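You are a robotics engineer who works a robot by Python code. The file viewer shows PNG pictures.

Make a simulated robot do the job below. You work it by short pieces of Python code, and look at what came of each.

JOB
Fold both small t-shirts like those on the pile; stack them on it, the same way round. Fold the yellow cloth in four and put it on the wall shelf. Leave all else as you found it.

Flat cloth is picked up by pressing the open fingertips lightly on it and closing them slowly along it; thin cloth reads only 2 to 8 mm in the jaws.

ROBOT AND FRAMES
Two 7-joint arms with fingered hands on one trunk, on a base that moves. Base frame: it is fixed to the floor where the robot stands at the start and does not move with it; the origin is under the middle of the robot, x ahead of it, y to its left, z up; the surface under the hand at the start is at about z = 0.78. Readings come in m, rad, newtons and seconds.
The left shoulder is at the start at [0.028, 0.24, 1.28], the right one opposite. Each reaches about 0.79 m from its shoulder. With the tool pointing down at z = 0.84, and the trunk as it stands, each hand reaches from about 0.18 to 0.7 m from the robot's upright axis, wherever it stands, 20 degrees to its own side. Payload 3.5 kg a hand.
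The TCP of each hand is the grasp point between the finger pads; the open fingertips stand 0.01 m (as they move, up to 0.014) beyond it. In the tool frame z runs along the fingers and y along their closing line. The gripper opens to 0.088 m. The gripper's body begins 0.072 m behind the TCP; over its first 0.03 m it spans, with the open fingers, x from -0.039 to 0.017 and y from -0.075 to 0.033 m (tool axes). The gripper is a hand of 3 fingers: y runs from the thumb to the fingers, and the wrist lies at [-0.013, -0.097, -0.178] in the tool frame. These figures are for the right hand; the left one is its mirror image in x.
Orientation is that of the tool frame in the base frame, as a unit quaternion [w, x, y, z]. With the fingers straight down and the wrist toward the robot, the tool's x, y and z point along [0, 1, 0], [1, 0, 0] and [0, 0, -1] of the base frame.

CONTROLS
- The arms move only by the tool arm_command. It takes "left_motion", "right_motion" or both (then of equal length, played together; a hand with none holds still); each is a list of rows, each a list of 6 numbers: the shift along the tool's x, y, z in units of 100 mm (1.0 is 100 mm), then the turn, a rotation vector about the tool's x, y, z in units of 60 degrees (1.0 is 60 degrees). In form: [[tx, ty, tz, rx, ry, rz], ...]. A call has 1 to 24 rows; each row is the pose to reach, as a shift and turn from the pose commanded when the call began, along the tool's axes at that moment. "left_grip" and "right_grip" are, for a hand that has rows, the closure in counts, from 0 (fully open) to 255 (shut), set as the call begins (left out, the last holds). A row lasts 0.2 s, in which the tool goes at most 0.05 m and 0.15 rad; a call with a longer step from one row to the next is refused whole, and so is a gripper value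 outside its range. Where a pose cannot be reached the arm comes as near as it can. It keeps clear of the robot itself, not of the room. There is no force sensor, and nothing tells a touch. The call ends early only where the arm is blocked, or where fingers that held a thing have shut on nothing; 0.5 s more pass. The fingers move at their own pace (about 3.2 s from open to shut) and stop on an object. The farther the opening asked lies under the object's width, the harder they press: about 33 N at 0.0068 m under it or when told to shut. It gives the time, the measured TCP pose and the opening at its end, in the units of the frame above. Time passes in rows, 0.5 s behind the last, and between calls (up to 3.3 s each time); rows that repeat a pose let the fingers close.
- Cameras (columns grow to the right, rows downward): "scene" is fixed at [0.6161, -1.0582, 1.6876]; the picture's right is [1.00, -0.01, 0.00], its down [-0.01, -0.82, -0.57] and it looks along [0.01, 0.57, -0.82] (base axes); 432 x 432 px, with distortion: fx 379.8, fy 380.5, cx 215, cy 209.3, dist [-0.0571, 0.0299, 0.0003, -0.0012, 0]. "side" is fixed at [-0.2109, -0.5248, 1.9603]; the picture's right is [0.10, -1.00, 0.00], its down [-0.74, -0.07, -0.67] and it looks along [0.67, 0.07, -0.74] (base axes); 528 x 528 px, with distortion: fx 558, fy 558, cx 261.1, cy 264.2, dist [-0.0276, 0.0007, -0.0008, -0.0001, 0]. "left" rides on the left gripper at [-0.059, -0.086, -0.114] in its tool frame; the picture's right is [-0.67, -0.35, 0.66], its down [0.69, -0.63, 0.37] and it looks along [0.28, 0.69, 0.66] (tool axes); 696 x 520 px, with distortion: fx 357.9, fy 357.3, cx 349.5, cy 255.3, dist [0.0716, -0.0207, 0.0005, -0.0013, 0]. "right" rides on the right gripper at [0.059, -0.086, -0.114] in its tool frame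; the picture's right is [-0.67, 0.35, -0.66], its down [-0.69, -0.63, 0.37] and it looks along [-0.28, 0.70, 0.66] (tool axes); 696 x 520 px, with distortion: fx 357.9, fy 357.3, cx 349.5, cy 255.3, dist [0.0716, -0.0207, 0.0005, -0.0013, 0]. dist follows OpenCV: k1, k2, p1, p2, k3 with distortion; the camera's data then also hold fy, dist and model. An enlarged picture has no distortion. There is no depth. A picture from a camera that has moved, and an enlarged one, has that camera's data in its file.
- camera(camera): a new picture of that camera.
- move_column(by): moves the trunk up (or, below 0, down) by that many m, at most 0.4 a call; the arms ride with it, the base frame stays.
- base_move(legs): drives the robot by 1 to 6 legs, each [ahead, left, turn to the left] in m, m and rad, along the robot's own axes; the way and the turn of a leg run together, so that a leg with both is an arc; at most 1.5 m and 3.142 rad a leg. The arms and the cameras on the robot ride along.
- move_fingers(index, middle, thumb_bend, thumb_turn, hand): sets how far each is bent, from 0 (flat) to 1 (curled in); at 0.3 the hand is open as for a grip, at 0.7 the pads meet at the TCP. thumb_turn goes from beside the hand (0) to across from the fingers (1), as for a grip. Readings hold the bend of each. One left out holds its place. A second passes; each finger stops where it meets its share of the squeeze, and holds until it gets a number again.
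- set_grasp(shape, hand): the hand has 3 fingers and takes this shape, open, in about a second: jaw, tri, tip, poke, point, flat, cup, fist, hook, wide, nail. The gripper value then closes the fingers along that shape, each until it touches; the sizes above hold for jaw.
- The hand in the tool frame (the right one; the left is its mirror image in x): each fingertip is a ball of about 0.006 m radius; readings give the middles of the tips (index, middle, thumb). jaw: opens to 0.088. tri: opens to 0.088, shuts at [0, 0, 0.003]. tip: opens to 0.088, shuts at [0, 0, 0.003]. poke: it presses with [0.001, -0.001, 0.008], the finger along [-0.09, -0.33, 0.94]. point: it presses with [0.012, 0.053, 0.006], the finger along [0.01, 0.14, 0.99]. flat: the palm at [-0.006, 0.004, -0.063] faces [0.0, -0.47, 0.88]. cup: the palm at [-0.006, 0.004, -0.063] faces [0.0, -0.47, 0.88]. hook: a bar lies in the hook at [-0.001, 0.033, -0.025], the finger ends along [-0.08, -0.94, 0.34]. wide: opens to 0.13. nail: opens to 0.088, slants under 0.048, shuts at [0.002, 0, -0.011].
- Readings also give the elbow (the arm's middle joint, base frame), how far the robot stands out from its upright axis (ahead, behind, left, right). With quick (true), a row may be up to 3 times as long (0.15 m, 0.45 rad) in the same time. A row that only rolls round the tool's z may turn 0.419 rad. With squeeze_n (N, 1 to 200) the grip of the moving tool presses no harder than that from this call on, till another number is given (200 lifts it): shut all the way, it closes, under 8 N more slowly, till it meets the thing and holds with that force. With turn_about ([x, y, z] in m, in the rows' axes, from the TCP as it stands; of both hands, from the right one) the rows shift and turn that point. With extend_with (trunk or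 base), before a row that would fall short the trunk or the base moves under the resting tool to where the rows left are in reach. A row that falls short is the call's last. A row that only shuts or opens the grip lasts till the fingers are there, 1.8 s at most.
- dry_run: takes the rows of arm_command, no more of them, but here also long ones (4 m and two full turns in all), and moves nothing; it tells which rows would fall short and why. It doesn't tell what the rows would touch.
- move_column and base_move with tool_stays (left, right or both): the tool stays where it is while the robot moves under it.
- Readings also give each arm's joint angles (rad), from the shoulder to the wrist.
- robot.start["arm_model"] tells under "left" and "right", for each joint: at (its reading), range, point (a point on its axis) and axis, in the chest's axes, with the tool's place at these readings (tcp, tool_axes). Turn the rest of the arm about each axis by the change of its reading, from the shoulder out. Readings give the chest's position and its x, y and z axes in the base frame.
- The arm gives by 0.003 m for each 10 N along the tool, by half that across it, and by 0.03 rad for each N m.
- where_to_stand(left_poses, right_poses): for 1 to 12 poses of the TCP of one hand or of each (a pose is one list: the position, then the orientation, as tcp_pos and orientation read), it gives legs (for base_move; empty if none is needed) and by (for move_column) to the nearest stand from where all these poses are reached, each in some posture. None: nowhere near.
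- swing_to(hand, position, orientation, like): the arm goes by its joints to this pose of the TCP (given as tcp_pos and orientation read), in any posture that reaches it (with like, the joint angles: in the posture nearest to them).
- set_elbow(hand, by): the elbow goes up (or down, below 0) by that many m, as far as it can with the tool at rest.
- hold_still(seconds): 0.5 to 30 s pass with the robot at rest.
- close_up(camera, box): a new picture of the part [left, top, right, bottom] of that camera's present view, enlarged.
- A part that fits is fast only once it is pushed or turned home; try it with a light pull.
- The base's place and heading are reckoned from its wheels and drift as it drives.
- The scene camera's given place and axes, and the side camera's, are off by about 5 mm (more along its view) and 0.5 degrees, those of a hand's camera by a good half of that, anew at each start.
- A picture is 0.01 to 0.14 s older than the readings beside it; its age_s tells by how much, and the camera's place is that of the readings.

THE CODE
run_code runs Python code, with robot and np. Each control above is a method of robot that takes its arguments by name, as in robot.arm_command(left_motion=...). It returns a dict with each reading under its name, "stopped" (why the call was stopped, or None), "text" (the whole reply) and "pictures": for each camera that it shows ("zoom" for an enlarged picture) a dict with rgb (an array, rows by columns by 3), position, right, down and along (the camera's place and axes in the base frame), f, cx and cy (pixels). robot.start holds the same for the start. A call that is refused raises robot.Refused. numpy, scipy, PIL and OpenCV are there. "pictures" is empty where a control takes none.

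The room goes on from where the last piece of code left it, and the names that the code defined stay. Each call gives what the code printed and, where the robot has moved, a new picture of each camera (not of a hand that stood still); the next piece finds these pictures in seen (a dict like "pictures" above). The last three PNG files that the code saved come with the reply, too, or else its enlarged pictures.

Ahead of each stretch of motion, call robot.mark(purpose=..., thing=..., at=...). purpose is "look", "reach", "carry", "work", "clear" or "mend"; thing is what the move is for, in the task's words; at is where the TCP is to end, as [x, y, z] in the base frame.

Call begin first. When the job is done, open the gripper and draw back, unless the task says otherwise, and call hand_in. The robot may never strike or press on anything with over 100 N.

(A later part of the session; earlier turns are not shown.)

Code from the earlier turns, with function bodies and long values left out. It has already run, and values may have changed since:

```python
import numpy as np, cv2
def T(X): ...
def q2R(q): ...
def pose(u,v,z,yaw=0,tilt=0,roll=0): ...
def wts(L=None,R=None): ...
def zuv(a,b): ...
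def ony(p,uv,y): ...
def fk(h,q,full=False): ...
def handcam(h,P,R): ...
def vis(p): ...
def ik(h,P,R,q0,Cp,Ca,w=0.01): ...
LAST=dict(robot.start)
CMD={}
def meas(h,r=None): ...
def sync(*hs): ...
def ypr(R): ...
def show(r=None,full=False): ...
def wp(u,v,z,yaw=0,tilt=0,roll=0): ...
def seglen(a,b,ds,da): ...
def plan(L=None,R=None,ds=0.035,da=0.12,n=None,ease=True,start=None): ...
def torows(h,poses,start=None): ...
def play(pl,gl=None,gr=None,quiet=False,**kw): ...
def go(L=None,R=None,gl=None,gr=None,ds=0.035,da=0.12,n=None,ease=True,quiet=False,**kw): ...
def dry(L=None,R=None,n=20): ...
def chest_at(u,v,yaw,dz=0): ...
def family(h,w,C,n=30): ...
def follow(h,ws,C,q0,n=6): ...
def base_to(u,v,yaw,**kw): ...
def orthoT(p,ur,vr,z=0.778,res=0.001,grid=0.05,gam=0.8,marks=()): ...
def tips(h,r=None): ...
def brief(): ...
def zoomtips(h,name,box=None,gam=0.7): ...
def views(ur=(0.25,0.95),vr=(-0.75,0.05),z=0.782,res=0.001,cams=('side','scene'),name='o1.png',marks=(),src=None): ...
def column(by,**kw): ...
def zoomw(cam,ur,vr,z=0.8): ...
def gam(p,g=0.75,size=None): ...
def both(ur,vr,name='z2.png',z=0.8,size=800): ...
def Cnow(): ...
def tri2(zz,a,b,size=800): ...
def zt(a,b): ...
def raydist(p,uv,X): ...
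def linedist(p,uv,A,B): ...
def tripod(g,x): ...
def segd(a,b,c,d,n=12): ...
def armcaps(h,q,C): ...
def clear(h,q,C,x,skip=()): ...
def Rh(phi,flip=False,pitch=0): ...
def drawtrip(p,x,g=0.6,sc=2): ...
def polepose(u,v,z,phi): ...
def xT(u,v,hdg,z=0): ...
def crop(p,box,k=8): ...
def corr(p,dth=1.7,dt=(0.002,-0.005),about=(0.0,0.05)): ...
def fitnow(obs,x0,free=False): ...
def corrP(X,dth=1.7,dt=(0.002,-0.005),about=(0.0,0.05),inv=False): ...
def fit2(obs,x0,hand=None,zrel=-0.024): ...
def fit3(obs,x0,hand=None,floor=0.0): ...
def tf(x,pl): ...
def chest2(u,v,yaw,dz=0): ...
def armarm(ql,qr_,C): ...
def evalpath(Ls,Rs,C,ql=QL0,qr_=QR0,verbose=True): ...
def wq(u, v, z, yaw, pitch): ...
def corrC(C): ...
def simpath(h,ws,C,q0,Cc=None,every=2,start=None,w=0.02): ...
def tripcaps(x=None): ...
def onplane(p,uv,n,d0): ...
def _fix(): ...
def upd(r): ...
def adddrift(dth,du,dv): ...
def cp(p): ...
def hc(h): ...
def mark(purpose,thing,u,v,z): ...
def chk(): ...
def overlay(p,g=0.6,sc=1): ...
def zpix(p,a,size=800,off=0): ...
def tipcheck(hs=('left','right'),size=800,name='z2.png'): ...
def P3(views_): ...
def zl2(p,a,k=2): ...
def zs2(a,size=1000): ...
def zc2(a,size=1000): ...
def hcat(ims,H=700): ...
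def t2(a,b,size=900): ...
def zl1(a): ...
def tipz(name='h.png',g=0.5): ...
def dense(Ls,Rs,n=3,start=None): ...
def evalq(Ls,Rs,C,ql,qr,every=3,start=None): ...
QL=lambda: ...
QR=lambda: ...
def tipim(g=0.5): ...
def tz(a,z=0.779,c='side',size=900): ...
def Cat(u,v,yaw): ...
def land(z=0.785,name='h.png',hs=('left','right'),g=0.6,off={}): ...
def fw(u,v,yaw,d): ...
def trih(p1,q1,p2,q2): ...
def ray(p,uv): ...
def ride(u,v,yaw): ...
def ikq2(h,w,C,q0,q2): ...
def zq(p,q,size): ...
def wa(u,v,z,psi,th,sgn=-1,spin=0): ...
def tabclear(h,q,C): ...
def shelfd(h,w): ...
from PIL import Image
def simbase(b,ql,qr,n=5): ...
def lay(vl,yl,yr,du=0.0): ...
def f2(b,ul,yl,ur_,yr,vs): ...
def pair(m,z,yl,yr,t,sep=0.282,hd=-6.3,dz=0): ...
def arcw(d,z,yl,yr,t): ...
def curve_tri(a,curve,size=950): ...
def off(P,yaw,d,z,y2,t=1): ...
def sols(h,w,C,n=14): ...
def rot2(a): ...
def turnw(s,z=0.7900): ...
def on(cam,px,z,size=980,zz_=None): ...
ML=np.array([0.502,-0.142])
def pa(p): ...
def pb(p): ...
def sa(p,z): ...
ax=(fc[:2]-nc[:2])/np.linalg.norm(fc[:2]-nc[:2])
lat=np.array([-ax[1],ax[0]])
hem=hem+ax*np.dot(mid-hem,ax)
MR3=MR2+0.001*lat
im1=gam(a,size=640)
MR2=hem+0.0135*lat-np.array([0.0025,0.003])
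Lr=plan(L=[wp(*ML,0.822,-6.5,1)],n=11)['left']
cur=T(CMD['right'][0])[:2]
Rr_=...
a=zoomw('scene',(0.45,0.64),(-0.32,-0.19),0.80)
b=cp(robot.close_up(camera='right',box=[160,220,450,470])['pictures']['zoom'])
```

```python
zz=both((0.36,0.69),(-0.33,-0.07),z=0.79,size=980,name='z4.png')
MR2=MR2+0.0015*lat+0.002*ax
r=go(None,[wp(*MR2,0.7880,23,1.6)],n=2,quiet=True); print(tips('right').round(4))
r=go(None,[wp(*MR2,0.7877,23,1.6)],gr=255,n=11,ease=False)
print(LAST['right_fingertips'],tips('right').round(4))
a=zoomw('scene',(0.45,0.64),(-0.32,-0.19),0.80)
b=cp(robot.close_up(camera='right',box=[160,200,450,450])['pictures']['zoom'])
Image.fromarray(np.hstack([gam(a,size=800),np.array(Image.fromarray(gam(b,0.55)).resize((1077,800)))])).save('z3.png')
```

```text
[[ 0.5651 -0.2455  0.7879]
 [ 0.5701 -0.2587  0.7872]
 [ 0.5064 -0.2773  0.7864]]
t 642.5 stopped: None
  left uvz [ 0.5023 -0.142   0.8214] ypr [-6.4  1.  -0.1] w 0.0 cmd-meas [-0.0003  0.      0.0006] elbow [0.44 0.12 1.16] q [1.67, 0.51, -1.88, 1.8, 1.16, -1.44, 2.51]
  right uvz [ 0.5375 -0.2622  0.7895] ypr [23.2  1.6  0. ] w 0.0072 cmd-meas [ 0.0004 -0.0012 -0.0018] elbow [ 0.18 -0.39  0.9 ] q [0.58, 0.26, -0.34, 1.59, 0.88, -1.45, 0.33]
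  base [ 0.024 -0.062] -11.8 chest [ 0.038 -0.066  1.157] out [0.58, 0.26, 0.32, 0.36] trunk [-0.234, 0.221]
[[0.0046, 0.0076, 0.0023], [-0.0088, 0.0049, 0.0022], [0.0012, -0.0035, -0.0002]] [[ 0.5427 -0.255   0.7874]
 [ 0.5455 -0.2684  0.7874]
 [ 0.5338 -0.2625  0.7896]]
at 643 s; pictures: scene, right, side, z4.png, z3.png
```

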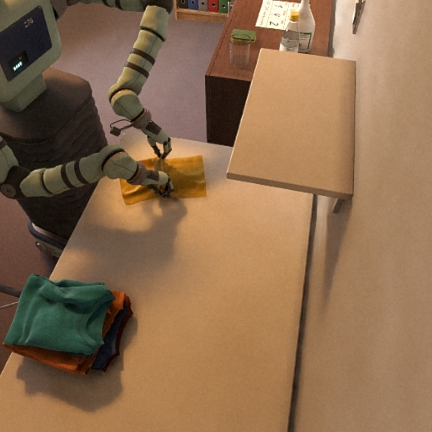

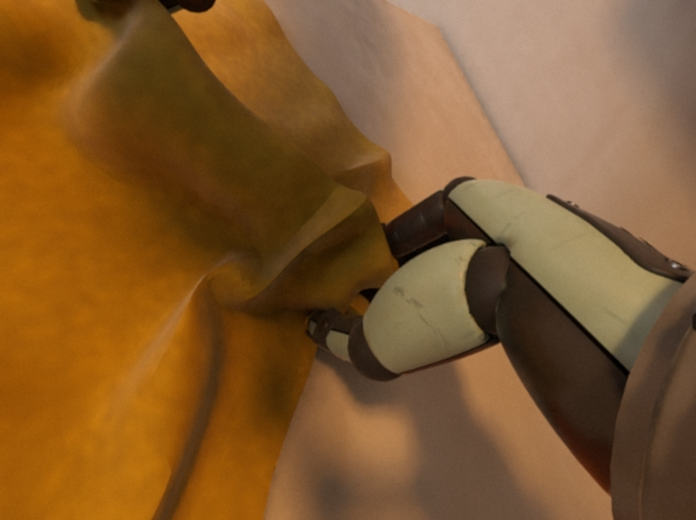

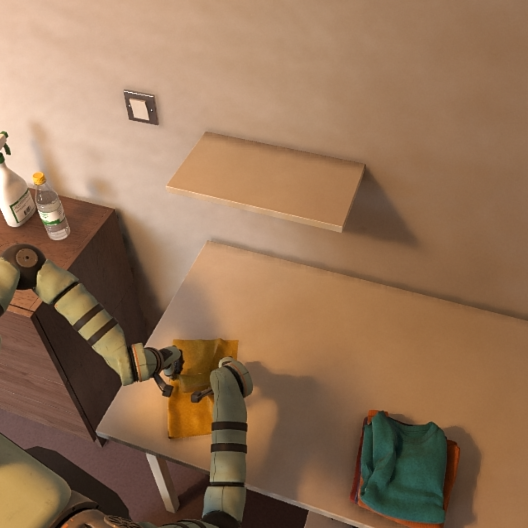

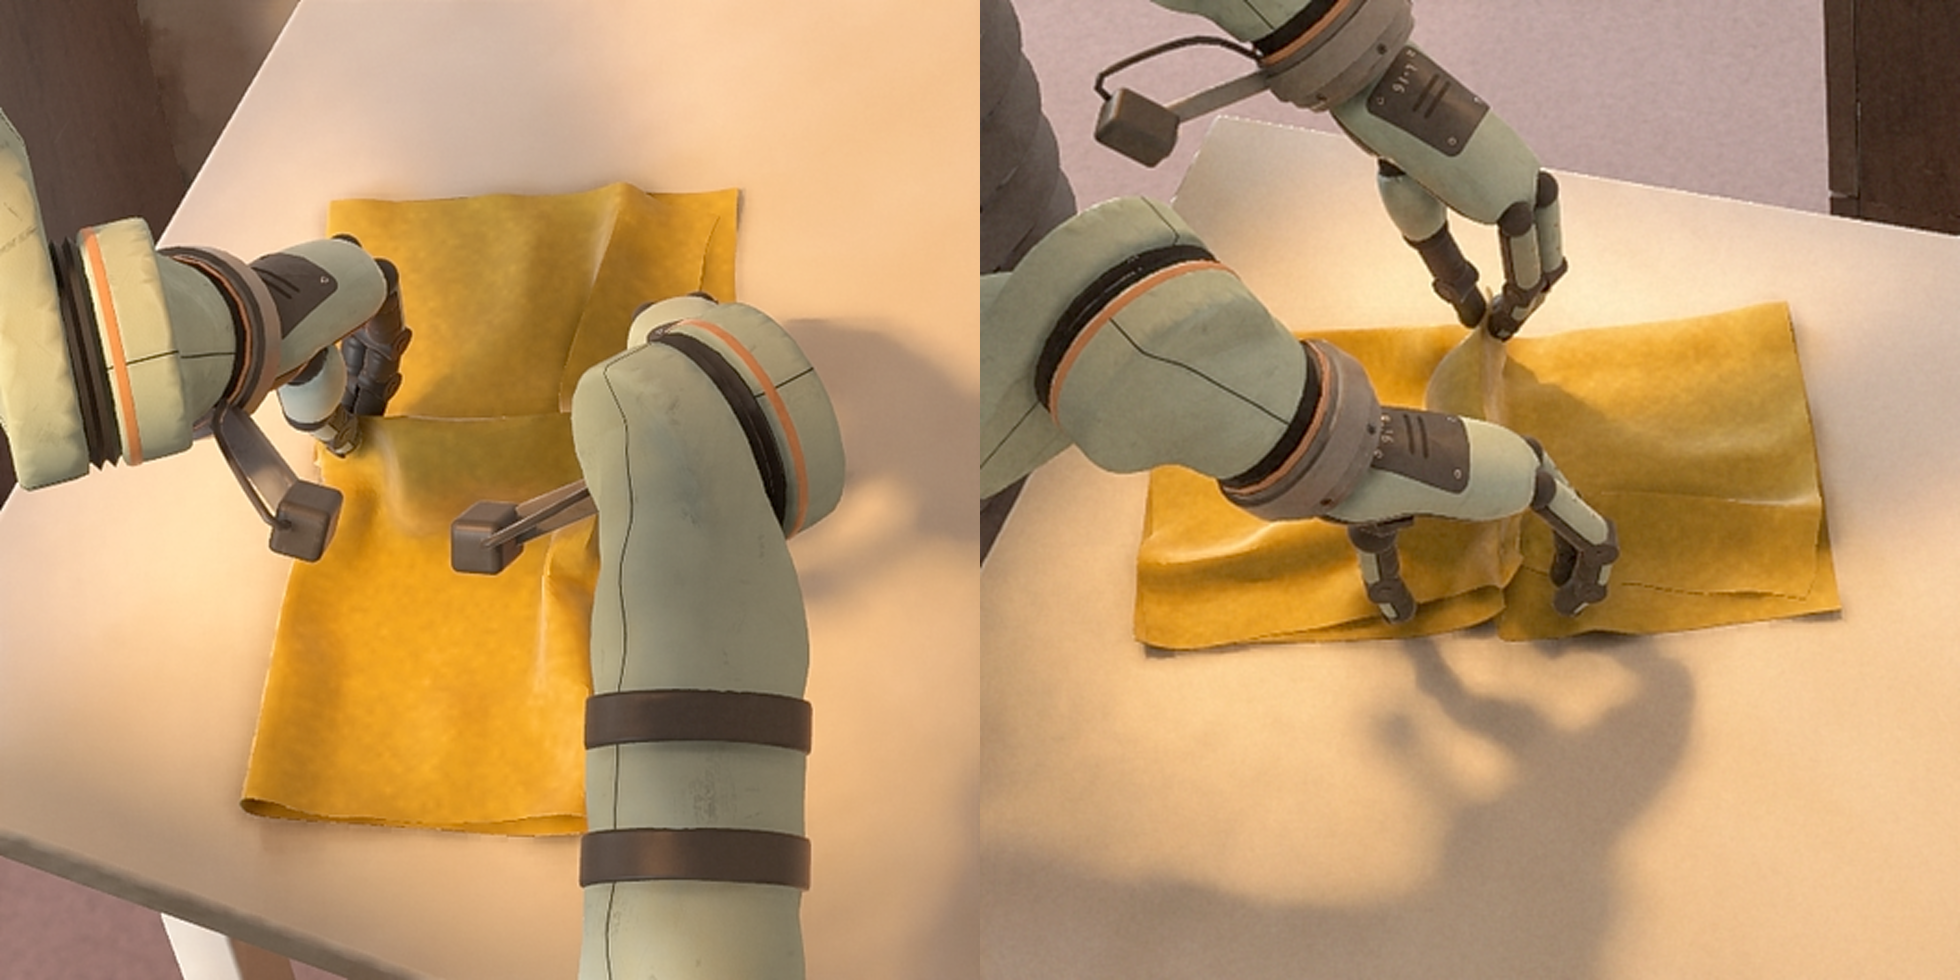

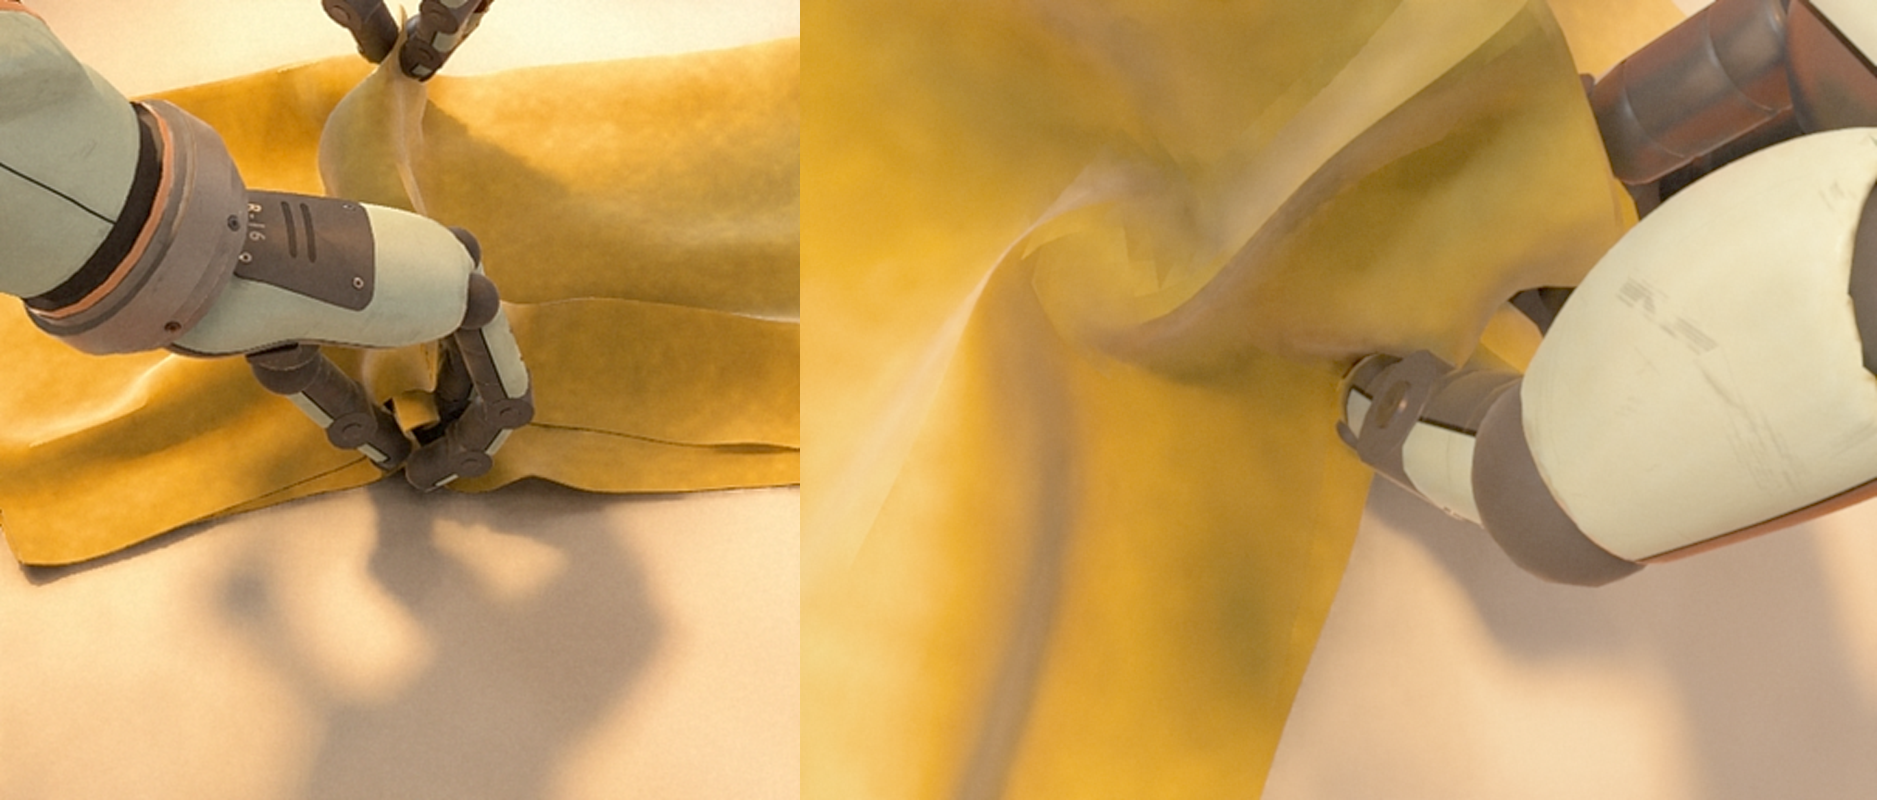

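```python
zz=both((0.36,0.69),(-0.33,-0.07),z=0.79,size=980,name='z4.png')
r=go([wp(*ML,0.865,-6.5,3)],[wp(*(MR2+0.002*lat),0.842,24,3)],n=5)
print(LAST['right_fingertips'])
a=zoomw('scene',(0.45,0.64),(-0.32,-0.19),0.80)
b=cp(robot.close_up(camera='right',box=[160,200,450,450])['pictures']['zoom'])
Image.fromarray(np.hstack([gam(a,size=800),np.array(Image.fromarray(gam(b,0.55)).resize((1077,800)))])).save('z3.png')
```

```text
t 643.8 stopped: None
  left uvz [ 0.502  -0.1428  0.8649] ypr [-6.5  2.9  0.1] w 0.0 cmd-meas [0.     0.0008 0.0001] elbow [0.44 0.12 1.19] q [1.75, 0.55, -1.84, 1.89, 1.23, -1.52, 2.53]
  right uvz [ 0.5375 -0.2606  0.8424] ypr [24.1  2.8 -0.1] w 0.005 cmd-meas [-0.0002 -0.0009 -0.0004] elbow [ 0.19 -0.4   0.91] q [0.63, 0.28, -0.31, 1.71, 0.98, -1.61, 0.43]
  base [ 0.024 -0.062] -11.8 chest [ 0.039 -0.066  1.157] out [0.58, 0.26, 0.33, 0.36] trunk [-0.234, 0.221]
[[0.0048, 0.0083, 0.0025], [-0.0088, 0.0045, 0.0008], [0.0007, -0.0039, 0.0006]]
at 644 s; pictures: scene, right, left, side, z4.png, z3.png
```

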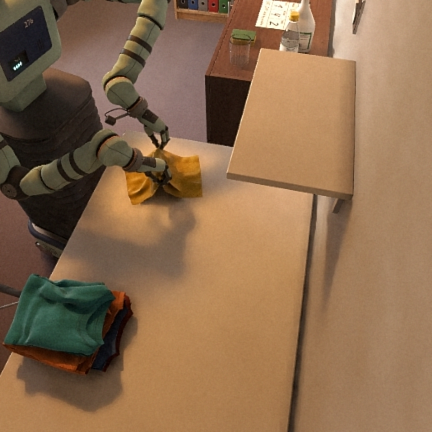

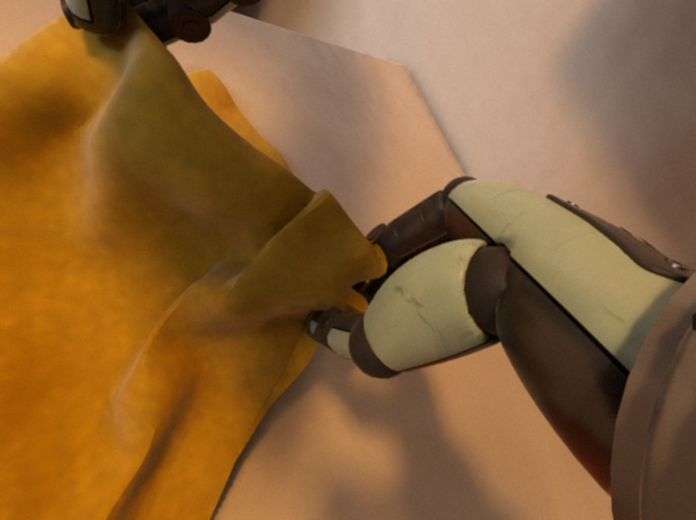

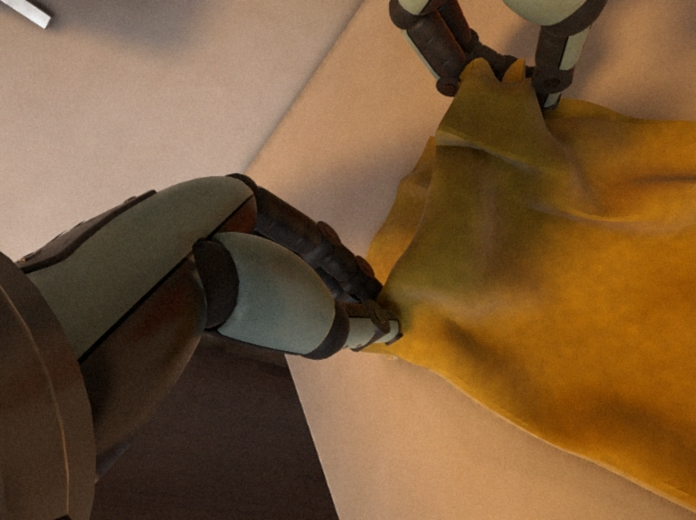

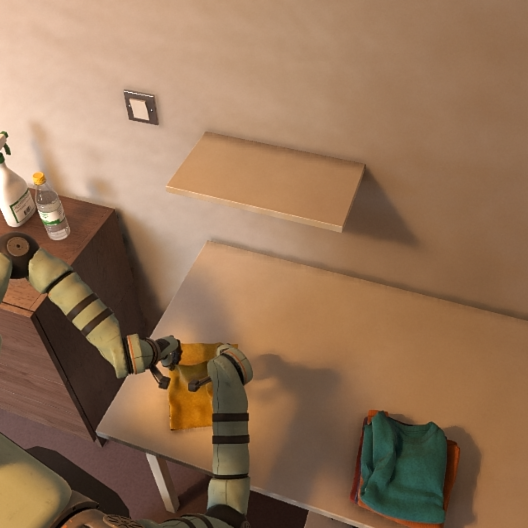

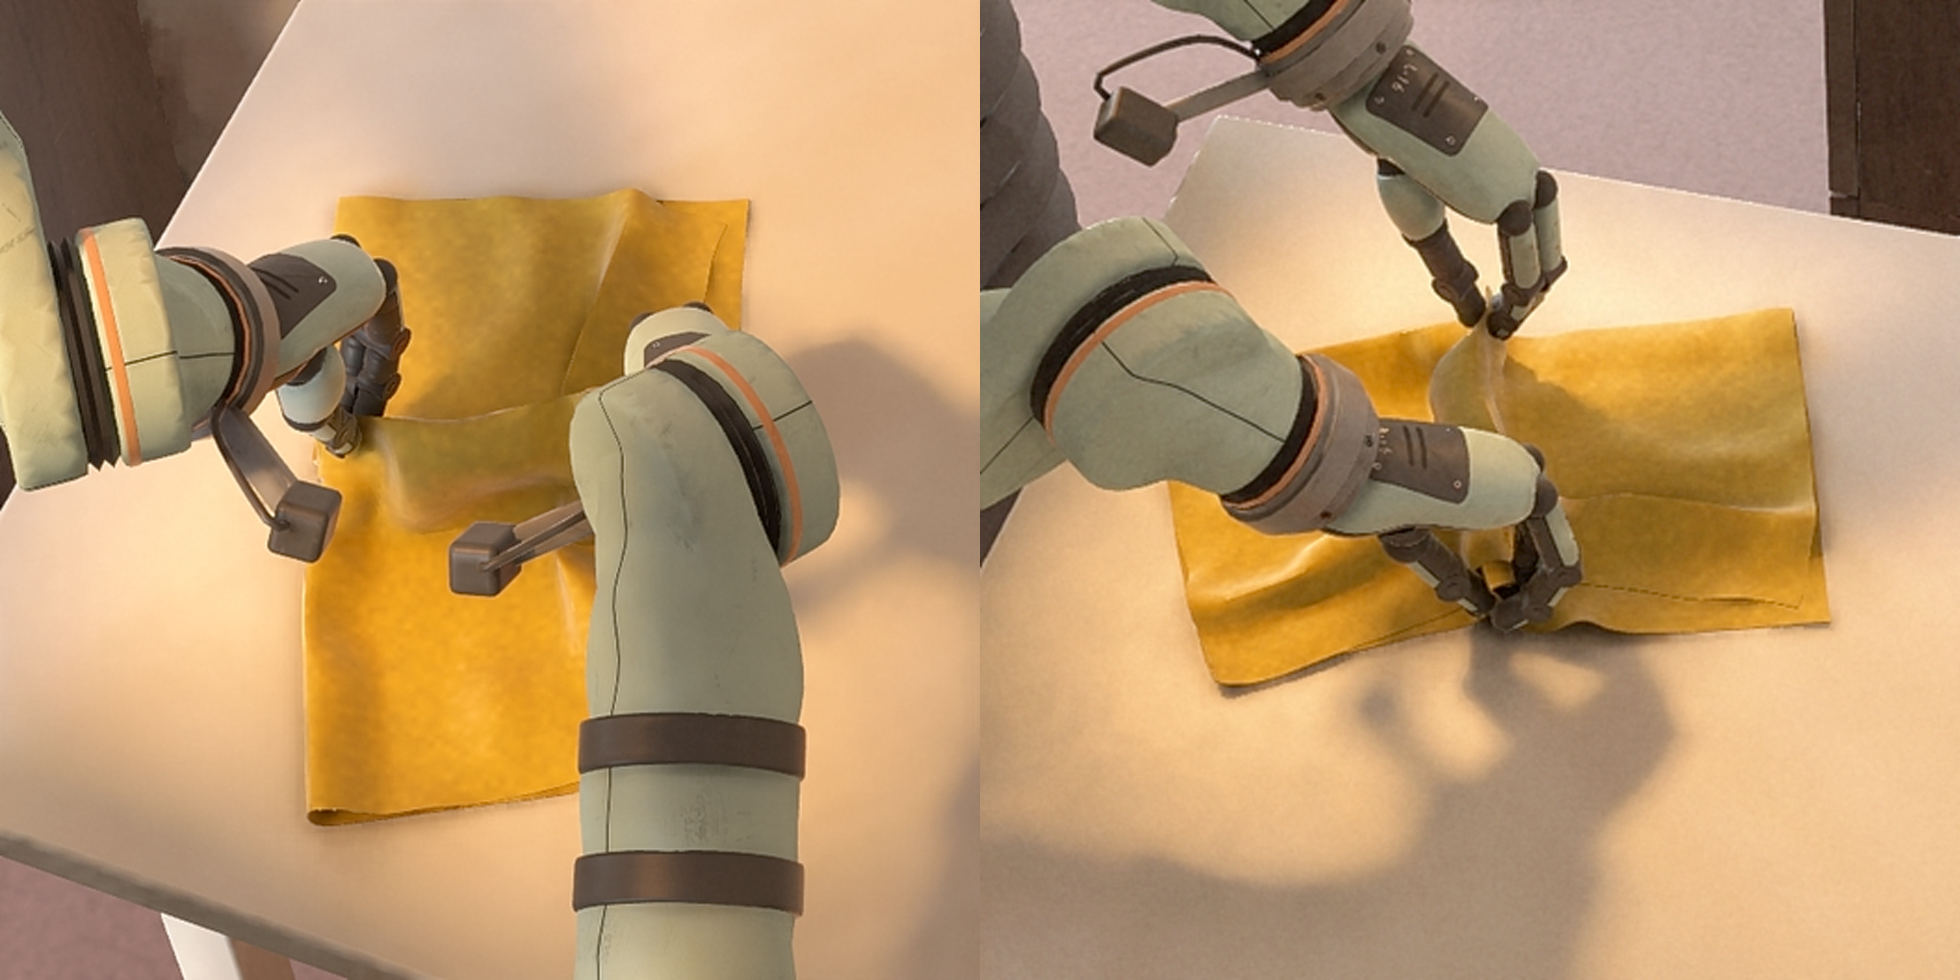

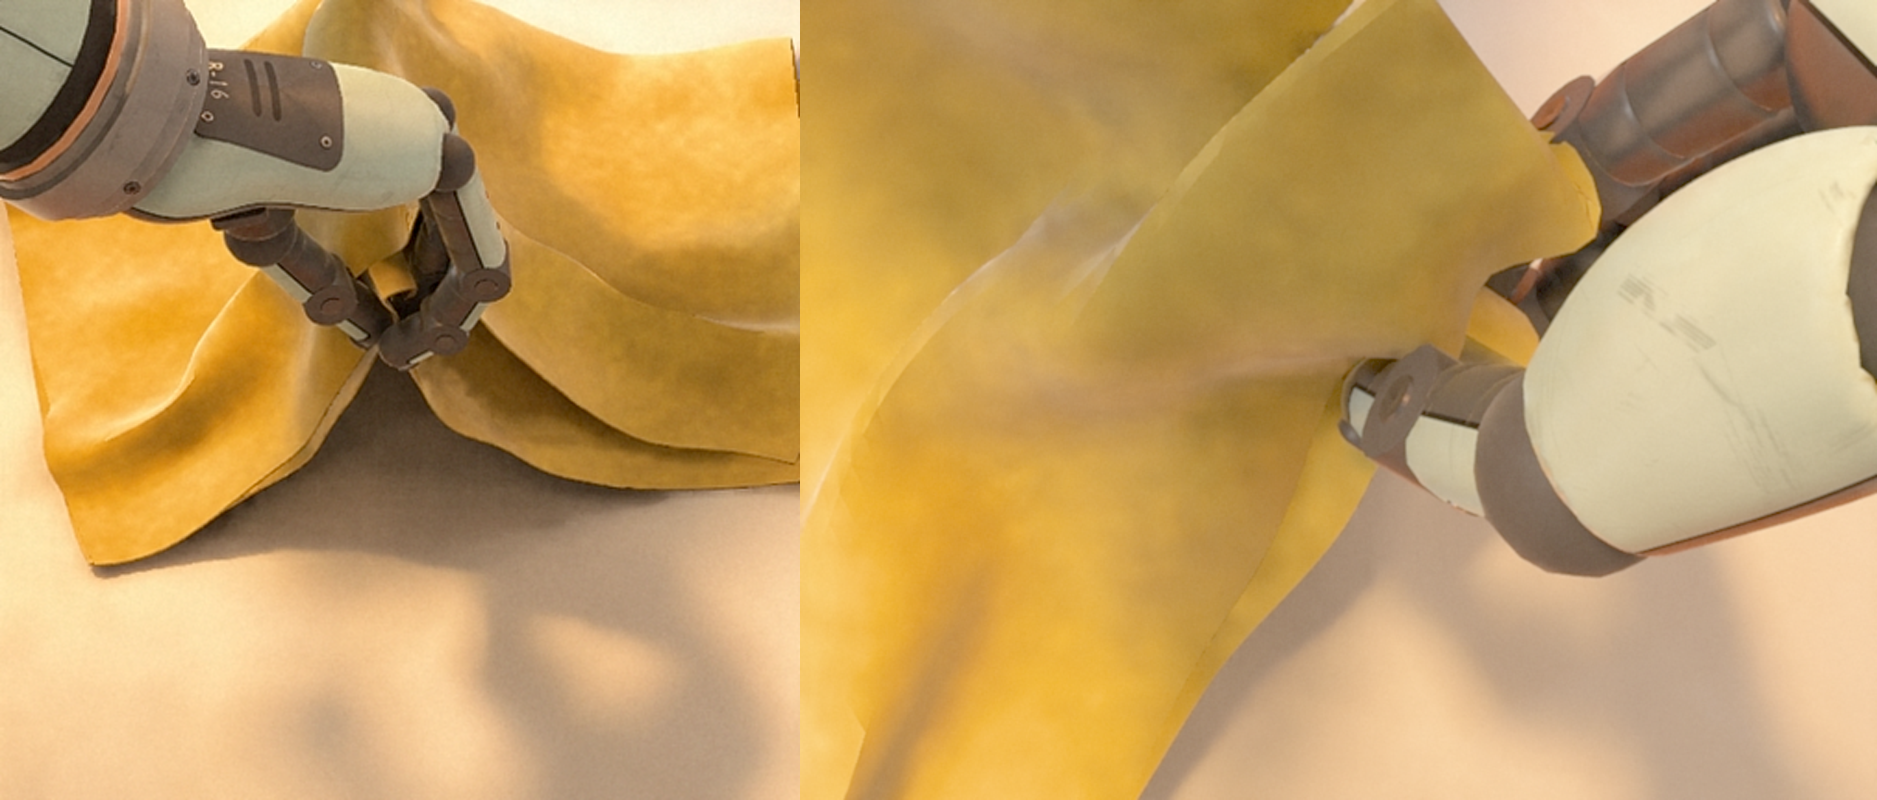

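```python
PLc=T(CMD['left'][0]); PRc=T(CMD['right'][0]); dv=PLc[:2]-PRc[:2]; print(np.linalg.norm(dv),np.degrees(np.arctan2(dv[1],dv[0]))-90)
def hold(m,z,hdg,tilt,sep=0.124,dz=0.024,du=0.0,yl=-24,yr=10):
    e=np.array([-np.sin(np.radians(hdg)),np.cos(np.radians(hdg))]); f=np.array([e[1],-e[0]]); m=np.array(m)
    return wp(*(m+e*sep/2),z,hdg+yl,tilt),wp(*(m-e*sep/2-f*du),z-dz,hdg+yr,tilt)
m0=(PLc[:2]+PRc[:2])/2
ws=[hold(m0,0.93,15,8),hold(m0+[0.005,0.0],1.0,10,15),hold(m0+[0.02,0.0],1.06,5,22)]
Ls=[a for a,b in ws];Rs=[b for a,b in ws]
evalq(Ls,Rs,Cnow(),np.array(LAST['left_joint angles']),np.array(LAST['right_joint angles']))
tx=dry(Ls,Rs); print(tx[:60])
if tx.startswith('every'):
    mark('carry','yellow cloth',0.90,-0.2,1.175)
    r=go(Ls,Rs,ds=0.028); chk()
    print(LAST['left_fingertips'],LAST['right_fingertips'])
    zz=both((0.44,0.64),(-0.32,-0.08),z=0.98,size=980)
```

```text
0.12458195978863425 16.451985575023855
 L [ 0.5  -0.14  0.93] e0.000 [ 1.9  0.6 -1.8  2.   1.3 -1.6  2.5] el [0.44 0.13 1.24] tab 0.23 | R [ 0.54 -0.26  0.91] e0.000 [ 0.7  0.3 -0.2  1.8  1.1 -1.7  0.5] el [ 0.2  -0.41  0.92] trip 0.17 tab 0.13 | aa 0.025 cam/cam
 L [ 0.51 -0.14  1.  ] e0.000 [ 2.   0.7 -1.8  2.1  1.3 -1.6  2.5] el [0.43 0.16 1.27] tab 0.28 | R [ 0.54 -0.26  0.97] e0.000 [ 0.7  0.3 -0.2  2.   1.1 -1.8  0.7] el [ 0.21 -0.41  0.93] trip 0.17 tab 0.13 | aa 0.031 cam/cam
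 L [ 0.53 -0.14  1.06] e0.000 [ 2.   0.9 -1.7  2.1  1.2 -1.5  2.3] el [0.42 0.19 1.3 ] tab 0.31 | R [ 0.55 -0.26  1.04] e0.000 [ 0.8  0.3 -0.2  2.   1.  -1.8  0.8] el [ 0.23 -0.4   0.94] trip 0.17 tab 0.13 | aa 0.037 cam/cam
every row is in reach
left fingertips at the last pose, as n
t 646.3 stopped: None
  left uvz [ 0.5348 -0.1403  1.0601] ypr [-19.2  22.2   0.1] w 0.0 cmd-meas [-0.0005  0.0003 -0.0001] elbow [0.42 0.19 1.3 ] q [2.05, 0.86, -1.72, 2.14, 1.17, -1.51, 2.33]
  right uvz [ 0.5455 -0.2624  1.0358] ypr [15.2 22.1 -0.2] w 0.005 cmd-meas [-0.0004 -0.0011  0.0002] elbow [ 0.23 -0.4   0.94] q [0.8, 0.3, -0.17, 2.05, 1.02, -1.85, 0.78]
  base [ 0.024 -0.062] -11.8 chest [ 0.039 -0.066  1.158] out [0.58, 0.26, 0.39, 0.35] trunk [-0.234, 0.221]
trip R (np.float64(0.173), 'upper5') L (np.float64(0.557), 'cam5') tab 0.315 0.129 aa (np.float64(0.03523972468269511), 'cam/cam')
[[-0.0061, 0.0057, 0.0032], [0.0069, 0.0036, 0.0051], [-0.0025, -0.0066, 0.0031]] [[0.0048, 0.0083, 0.0025], [-0.0088, 0.0045, 0.0008], [0.0007, -0.0039, 0.0006]]
at 647 s; pictures: scene, right, left, side, z2.png
```

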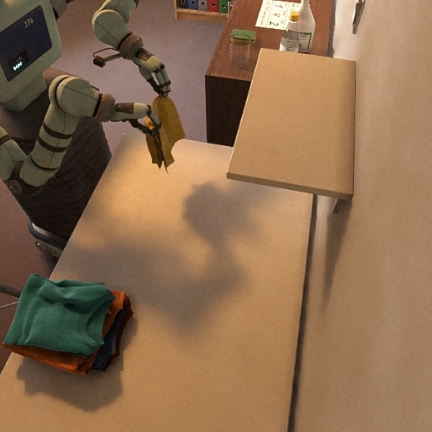

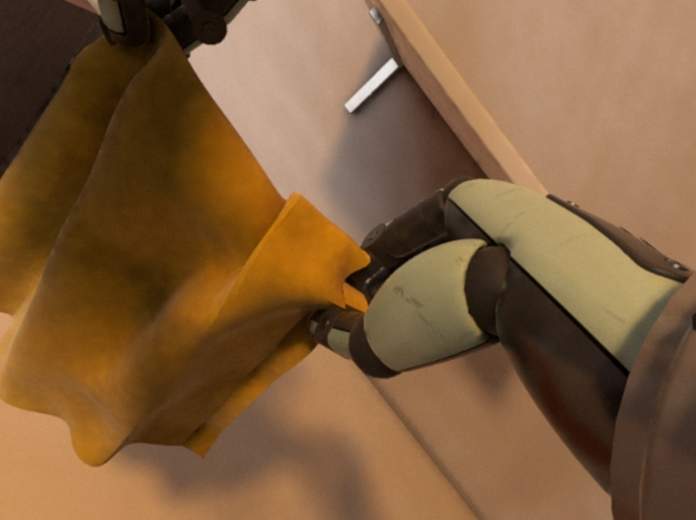

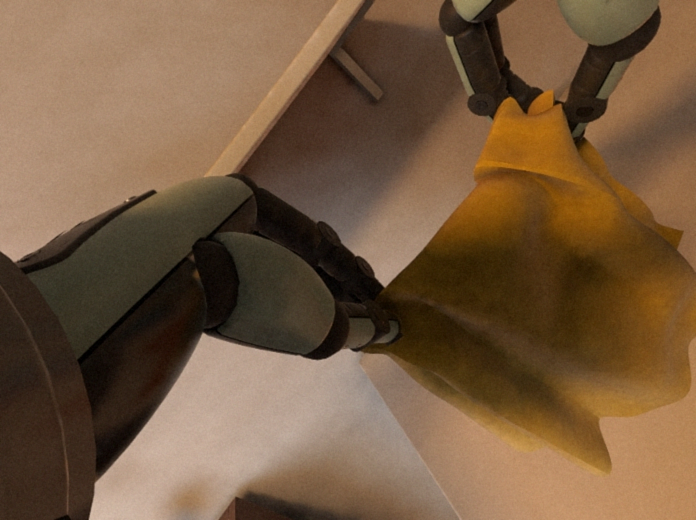

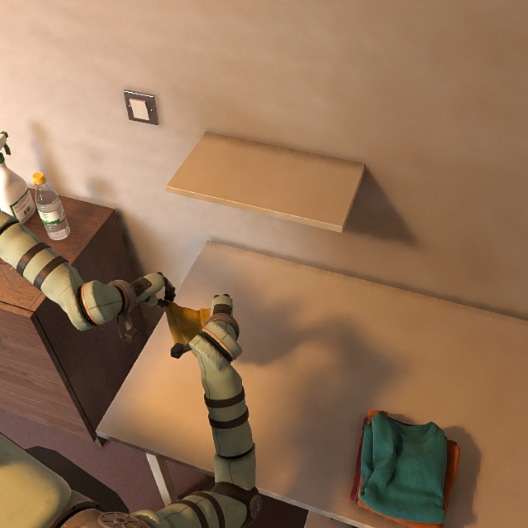

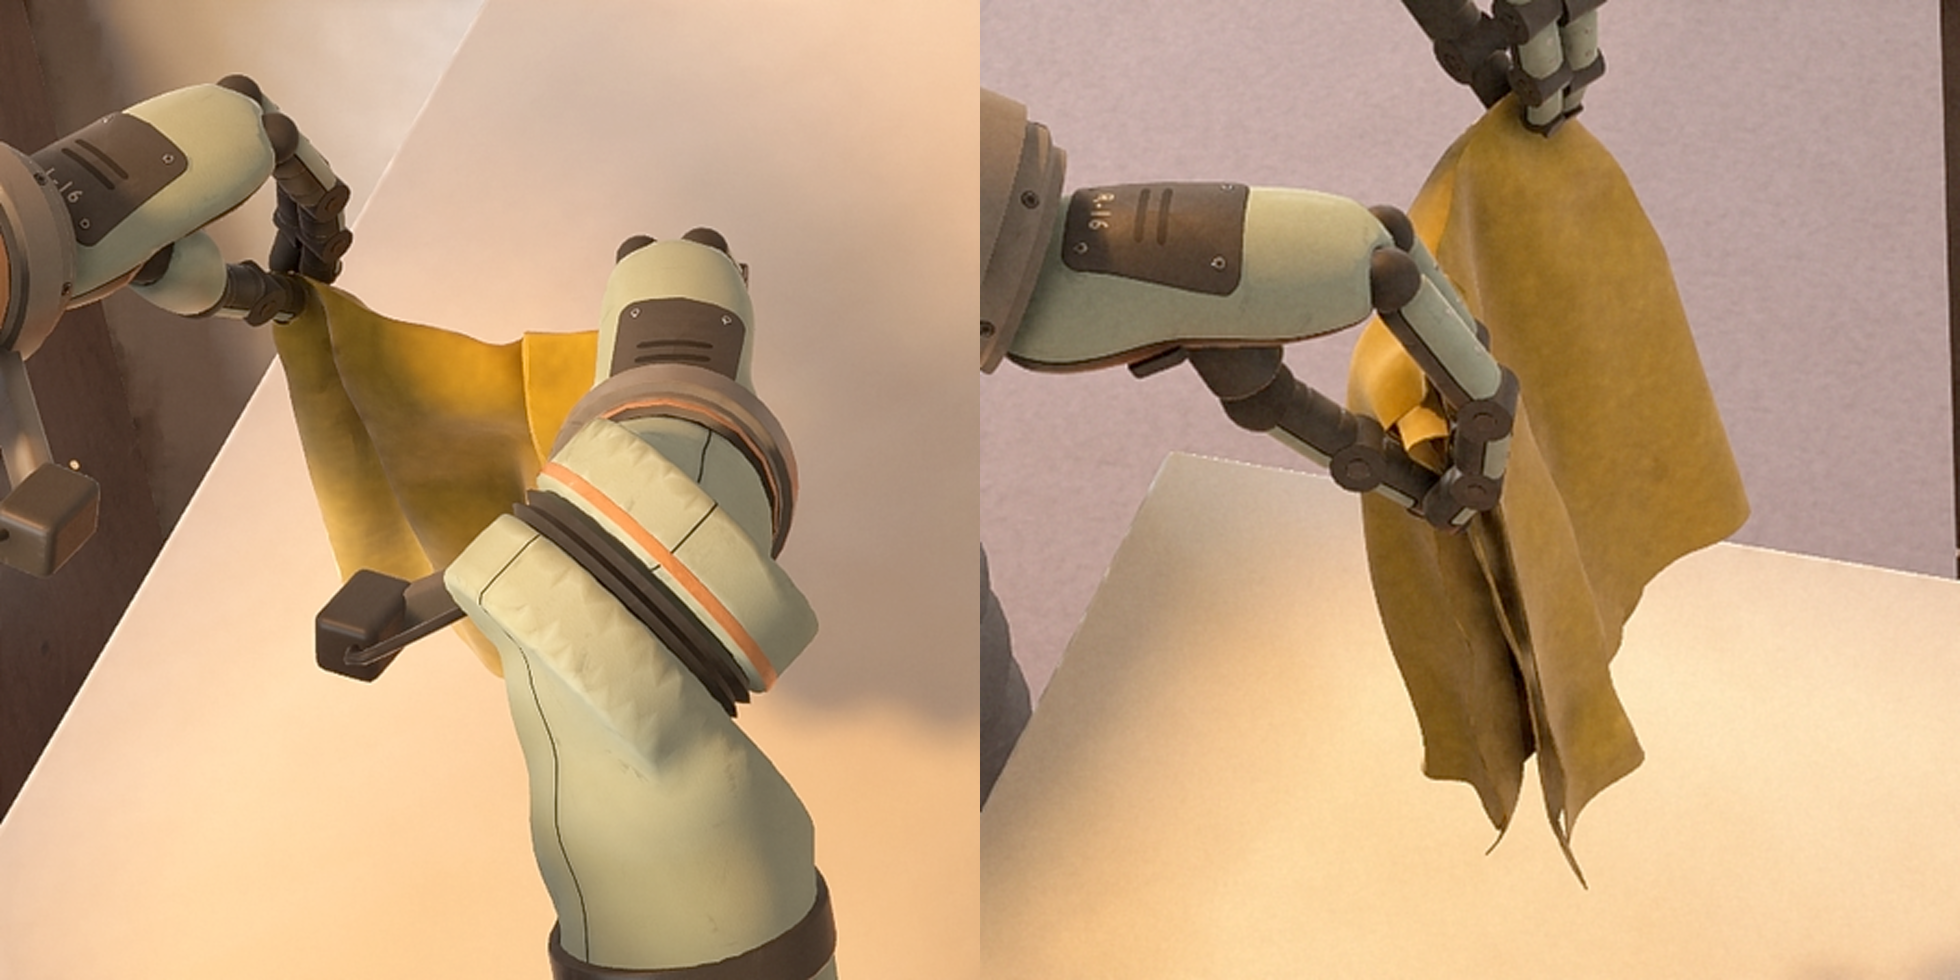

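```python
zz=both((0.74,1.0),(-0.47,-0.02),z=1.155,size=980)
a_=zoomw('side',(0.0,0.45),(-0.40,0.15),0.15)
b_=zoomw('scene',(-0.05,0.45),(-0.45,0.15),0.15)
Image.fromarray(np.hstack([gam(a_,0.5,size=900),gam(b_,0.5,size=900)])).save('z3.png')
print(robot.start['text'][:1500] if 'text' in robot.start else robot.start.keys())
```

```text
t: 0.0
left_tcp_pos: [0.4022, -0.0477, 0.9991]
left_orientation: [-0.001, 0.707, 0.708, 0.001]
left_width: 0.0875
left_shape: jaw
left_bend: [0.3, 0.3, 0.3, 0.97]
left_fingertips: [[-0.0054, 0.0483, 0.0019], [0.0094, 0.0497, 0.002], [-0.0008, -0.0493, 0.001]]
left_joint angles: [0.497, -0.15, -0.689, 1.843, 0.534, -2.285, 1.567]
left_elbow: [0.166, 0.164, 1.022]
right_tcp_pos: [0.2883, -0.401, 0.9887]
right_orientation: [-0.001, 0.707, 0.707, -0.001]
right_width: 0.0875
right_shape: jaw
right_bend: [0.3, 0.3, 0.3, 0.97]
right_fingertips: [[0.0046, 0.0487, 0.0017], [-0.0092, 0.0502, 0.0031], [-0.0002, -0.0498, 0.0006]]
right_joint angles: [-0.819, 1.611, 0.258, 2.353, 0.82, -0.761, 1.255]
right_elbow: [-0.027, -0.539, 1.307]
trunk travel left (down, up): [-0.353, 0.102]
robot x, y, heading: [0.0047, -0.0008, -0.0]
stands out: [0.47, 0.23, 0.31, 0.6]
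chest position: [-0.0202, -0.0024, 1.278]
chest axes: [[0.9996, 0.0001, -0.0299], [0.0, 1.0, 0.0019], [0.0299, -0.0019, 0.9996]]
at 647 s; pictures: z2.png, z3.png
```

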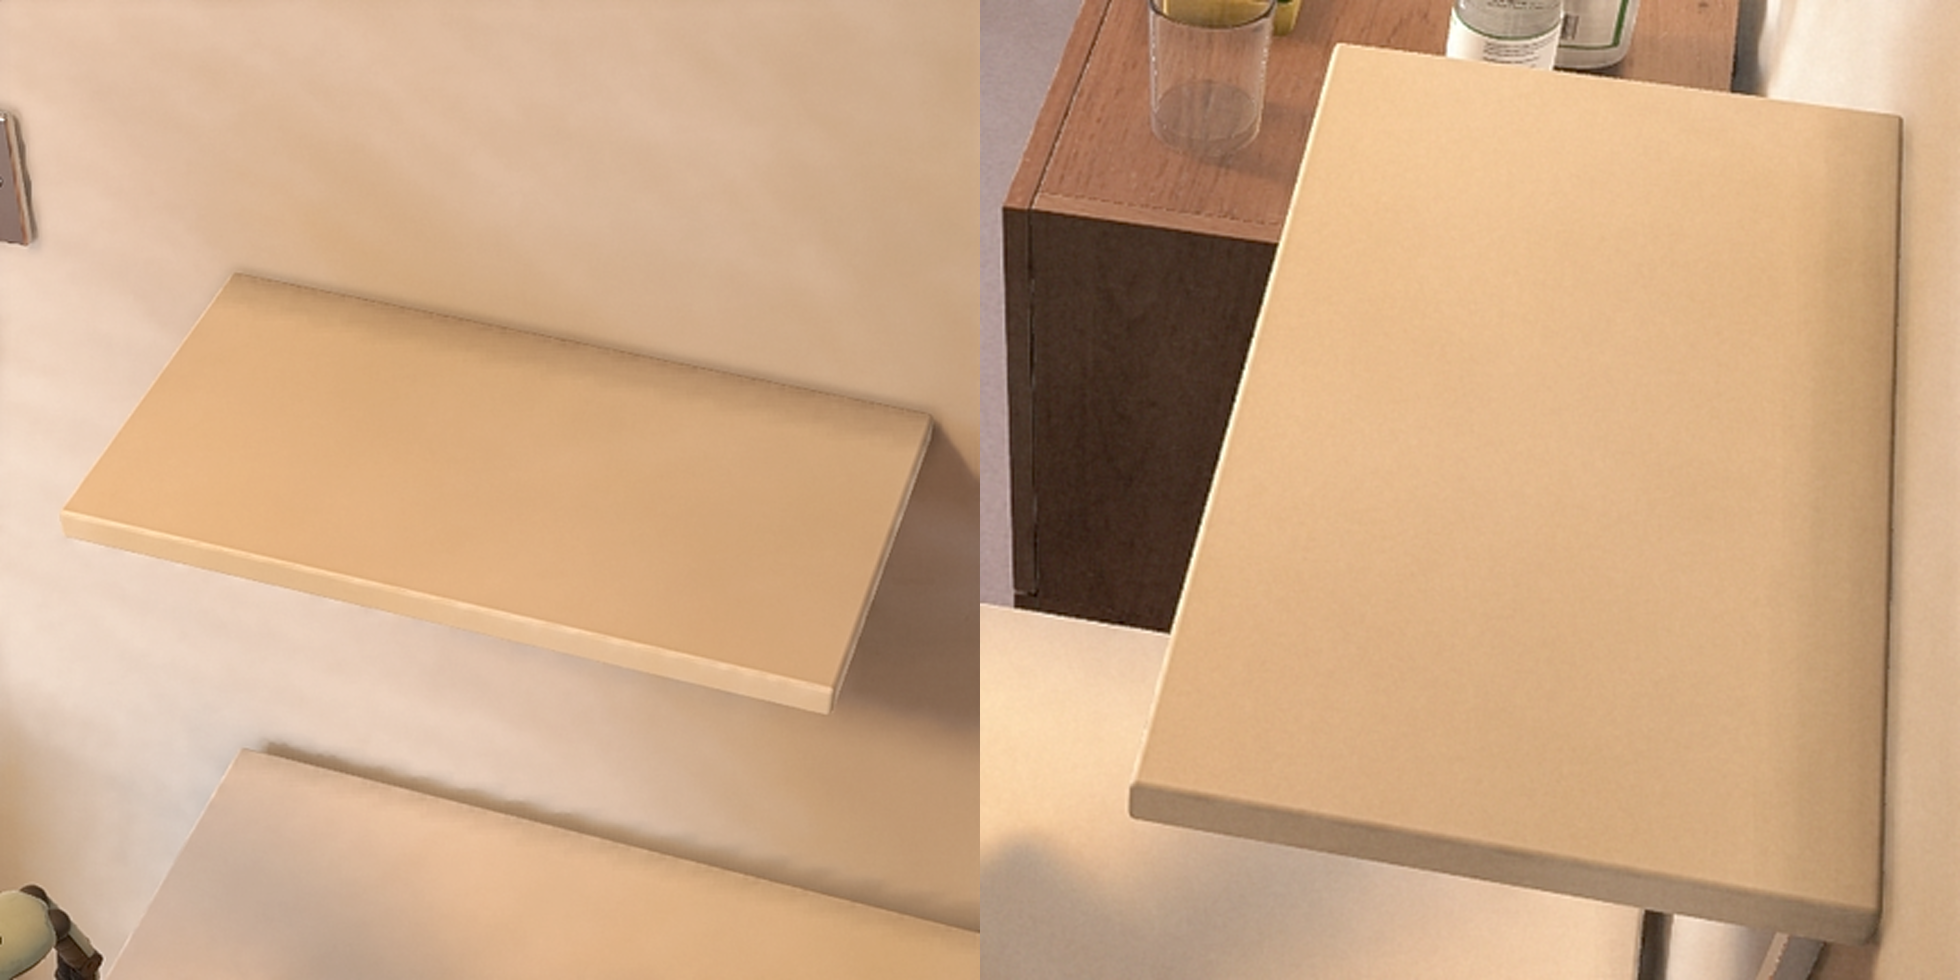

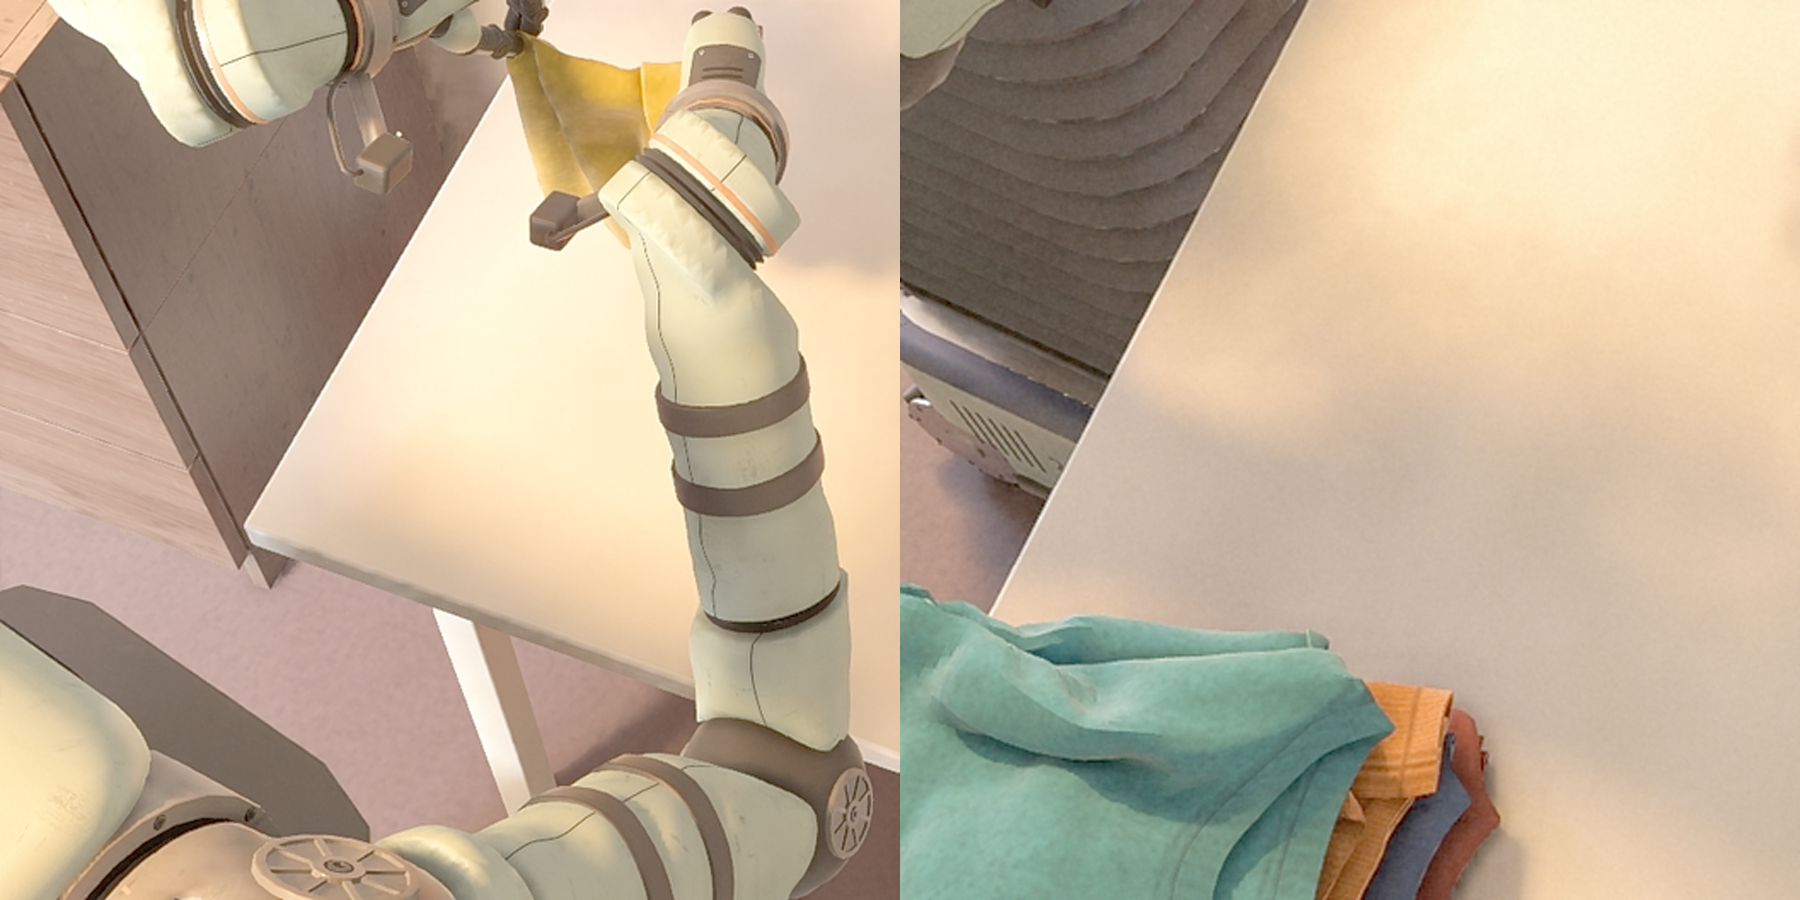

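```python
print('shelf FL',t2((62,513),(1338,44),980),'FR',t2((834,688),(1130,784),980),'BL',t2((236,274),(1901,117),980),'BR',t2((932,414),(1879,906),980))
print('FR bottom',t2((830,714),(1130,818),980))
print('by hand cams: ')
zz=both((0.0,0.42),(-0.30,0.16),z=0.6,size=980)
```

```text
shelf FL ([0.768, -0.038, 1.158], 0.0025) FR ([0.766, -0.446, 1.161], 0.0009) BL ([0.994, -0.039, 1.159], 0.0032) BR ([0.993, -0.445, 1.161], 0.0028)
FR bottom ([0.766, -0.445, 1.144], 0.0012)
by hand cams:
at 647 s; pictures: z2.png
```

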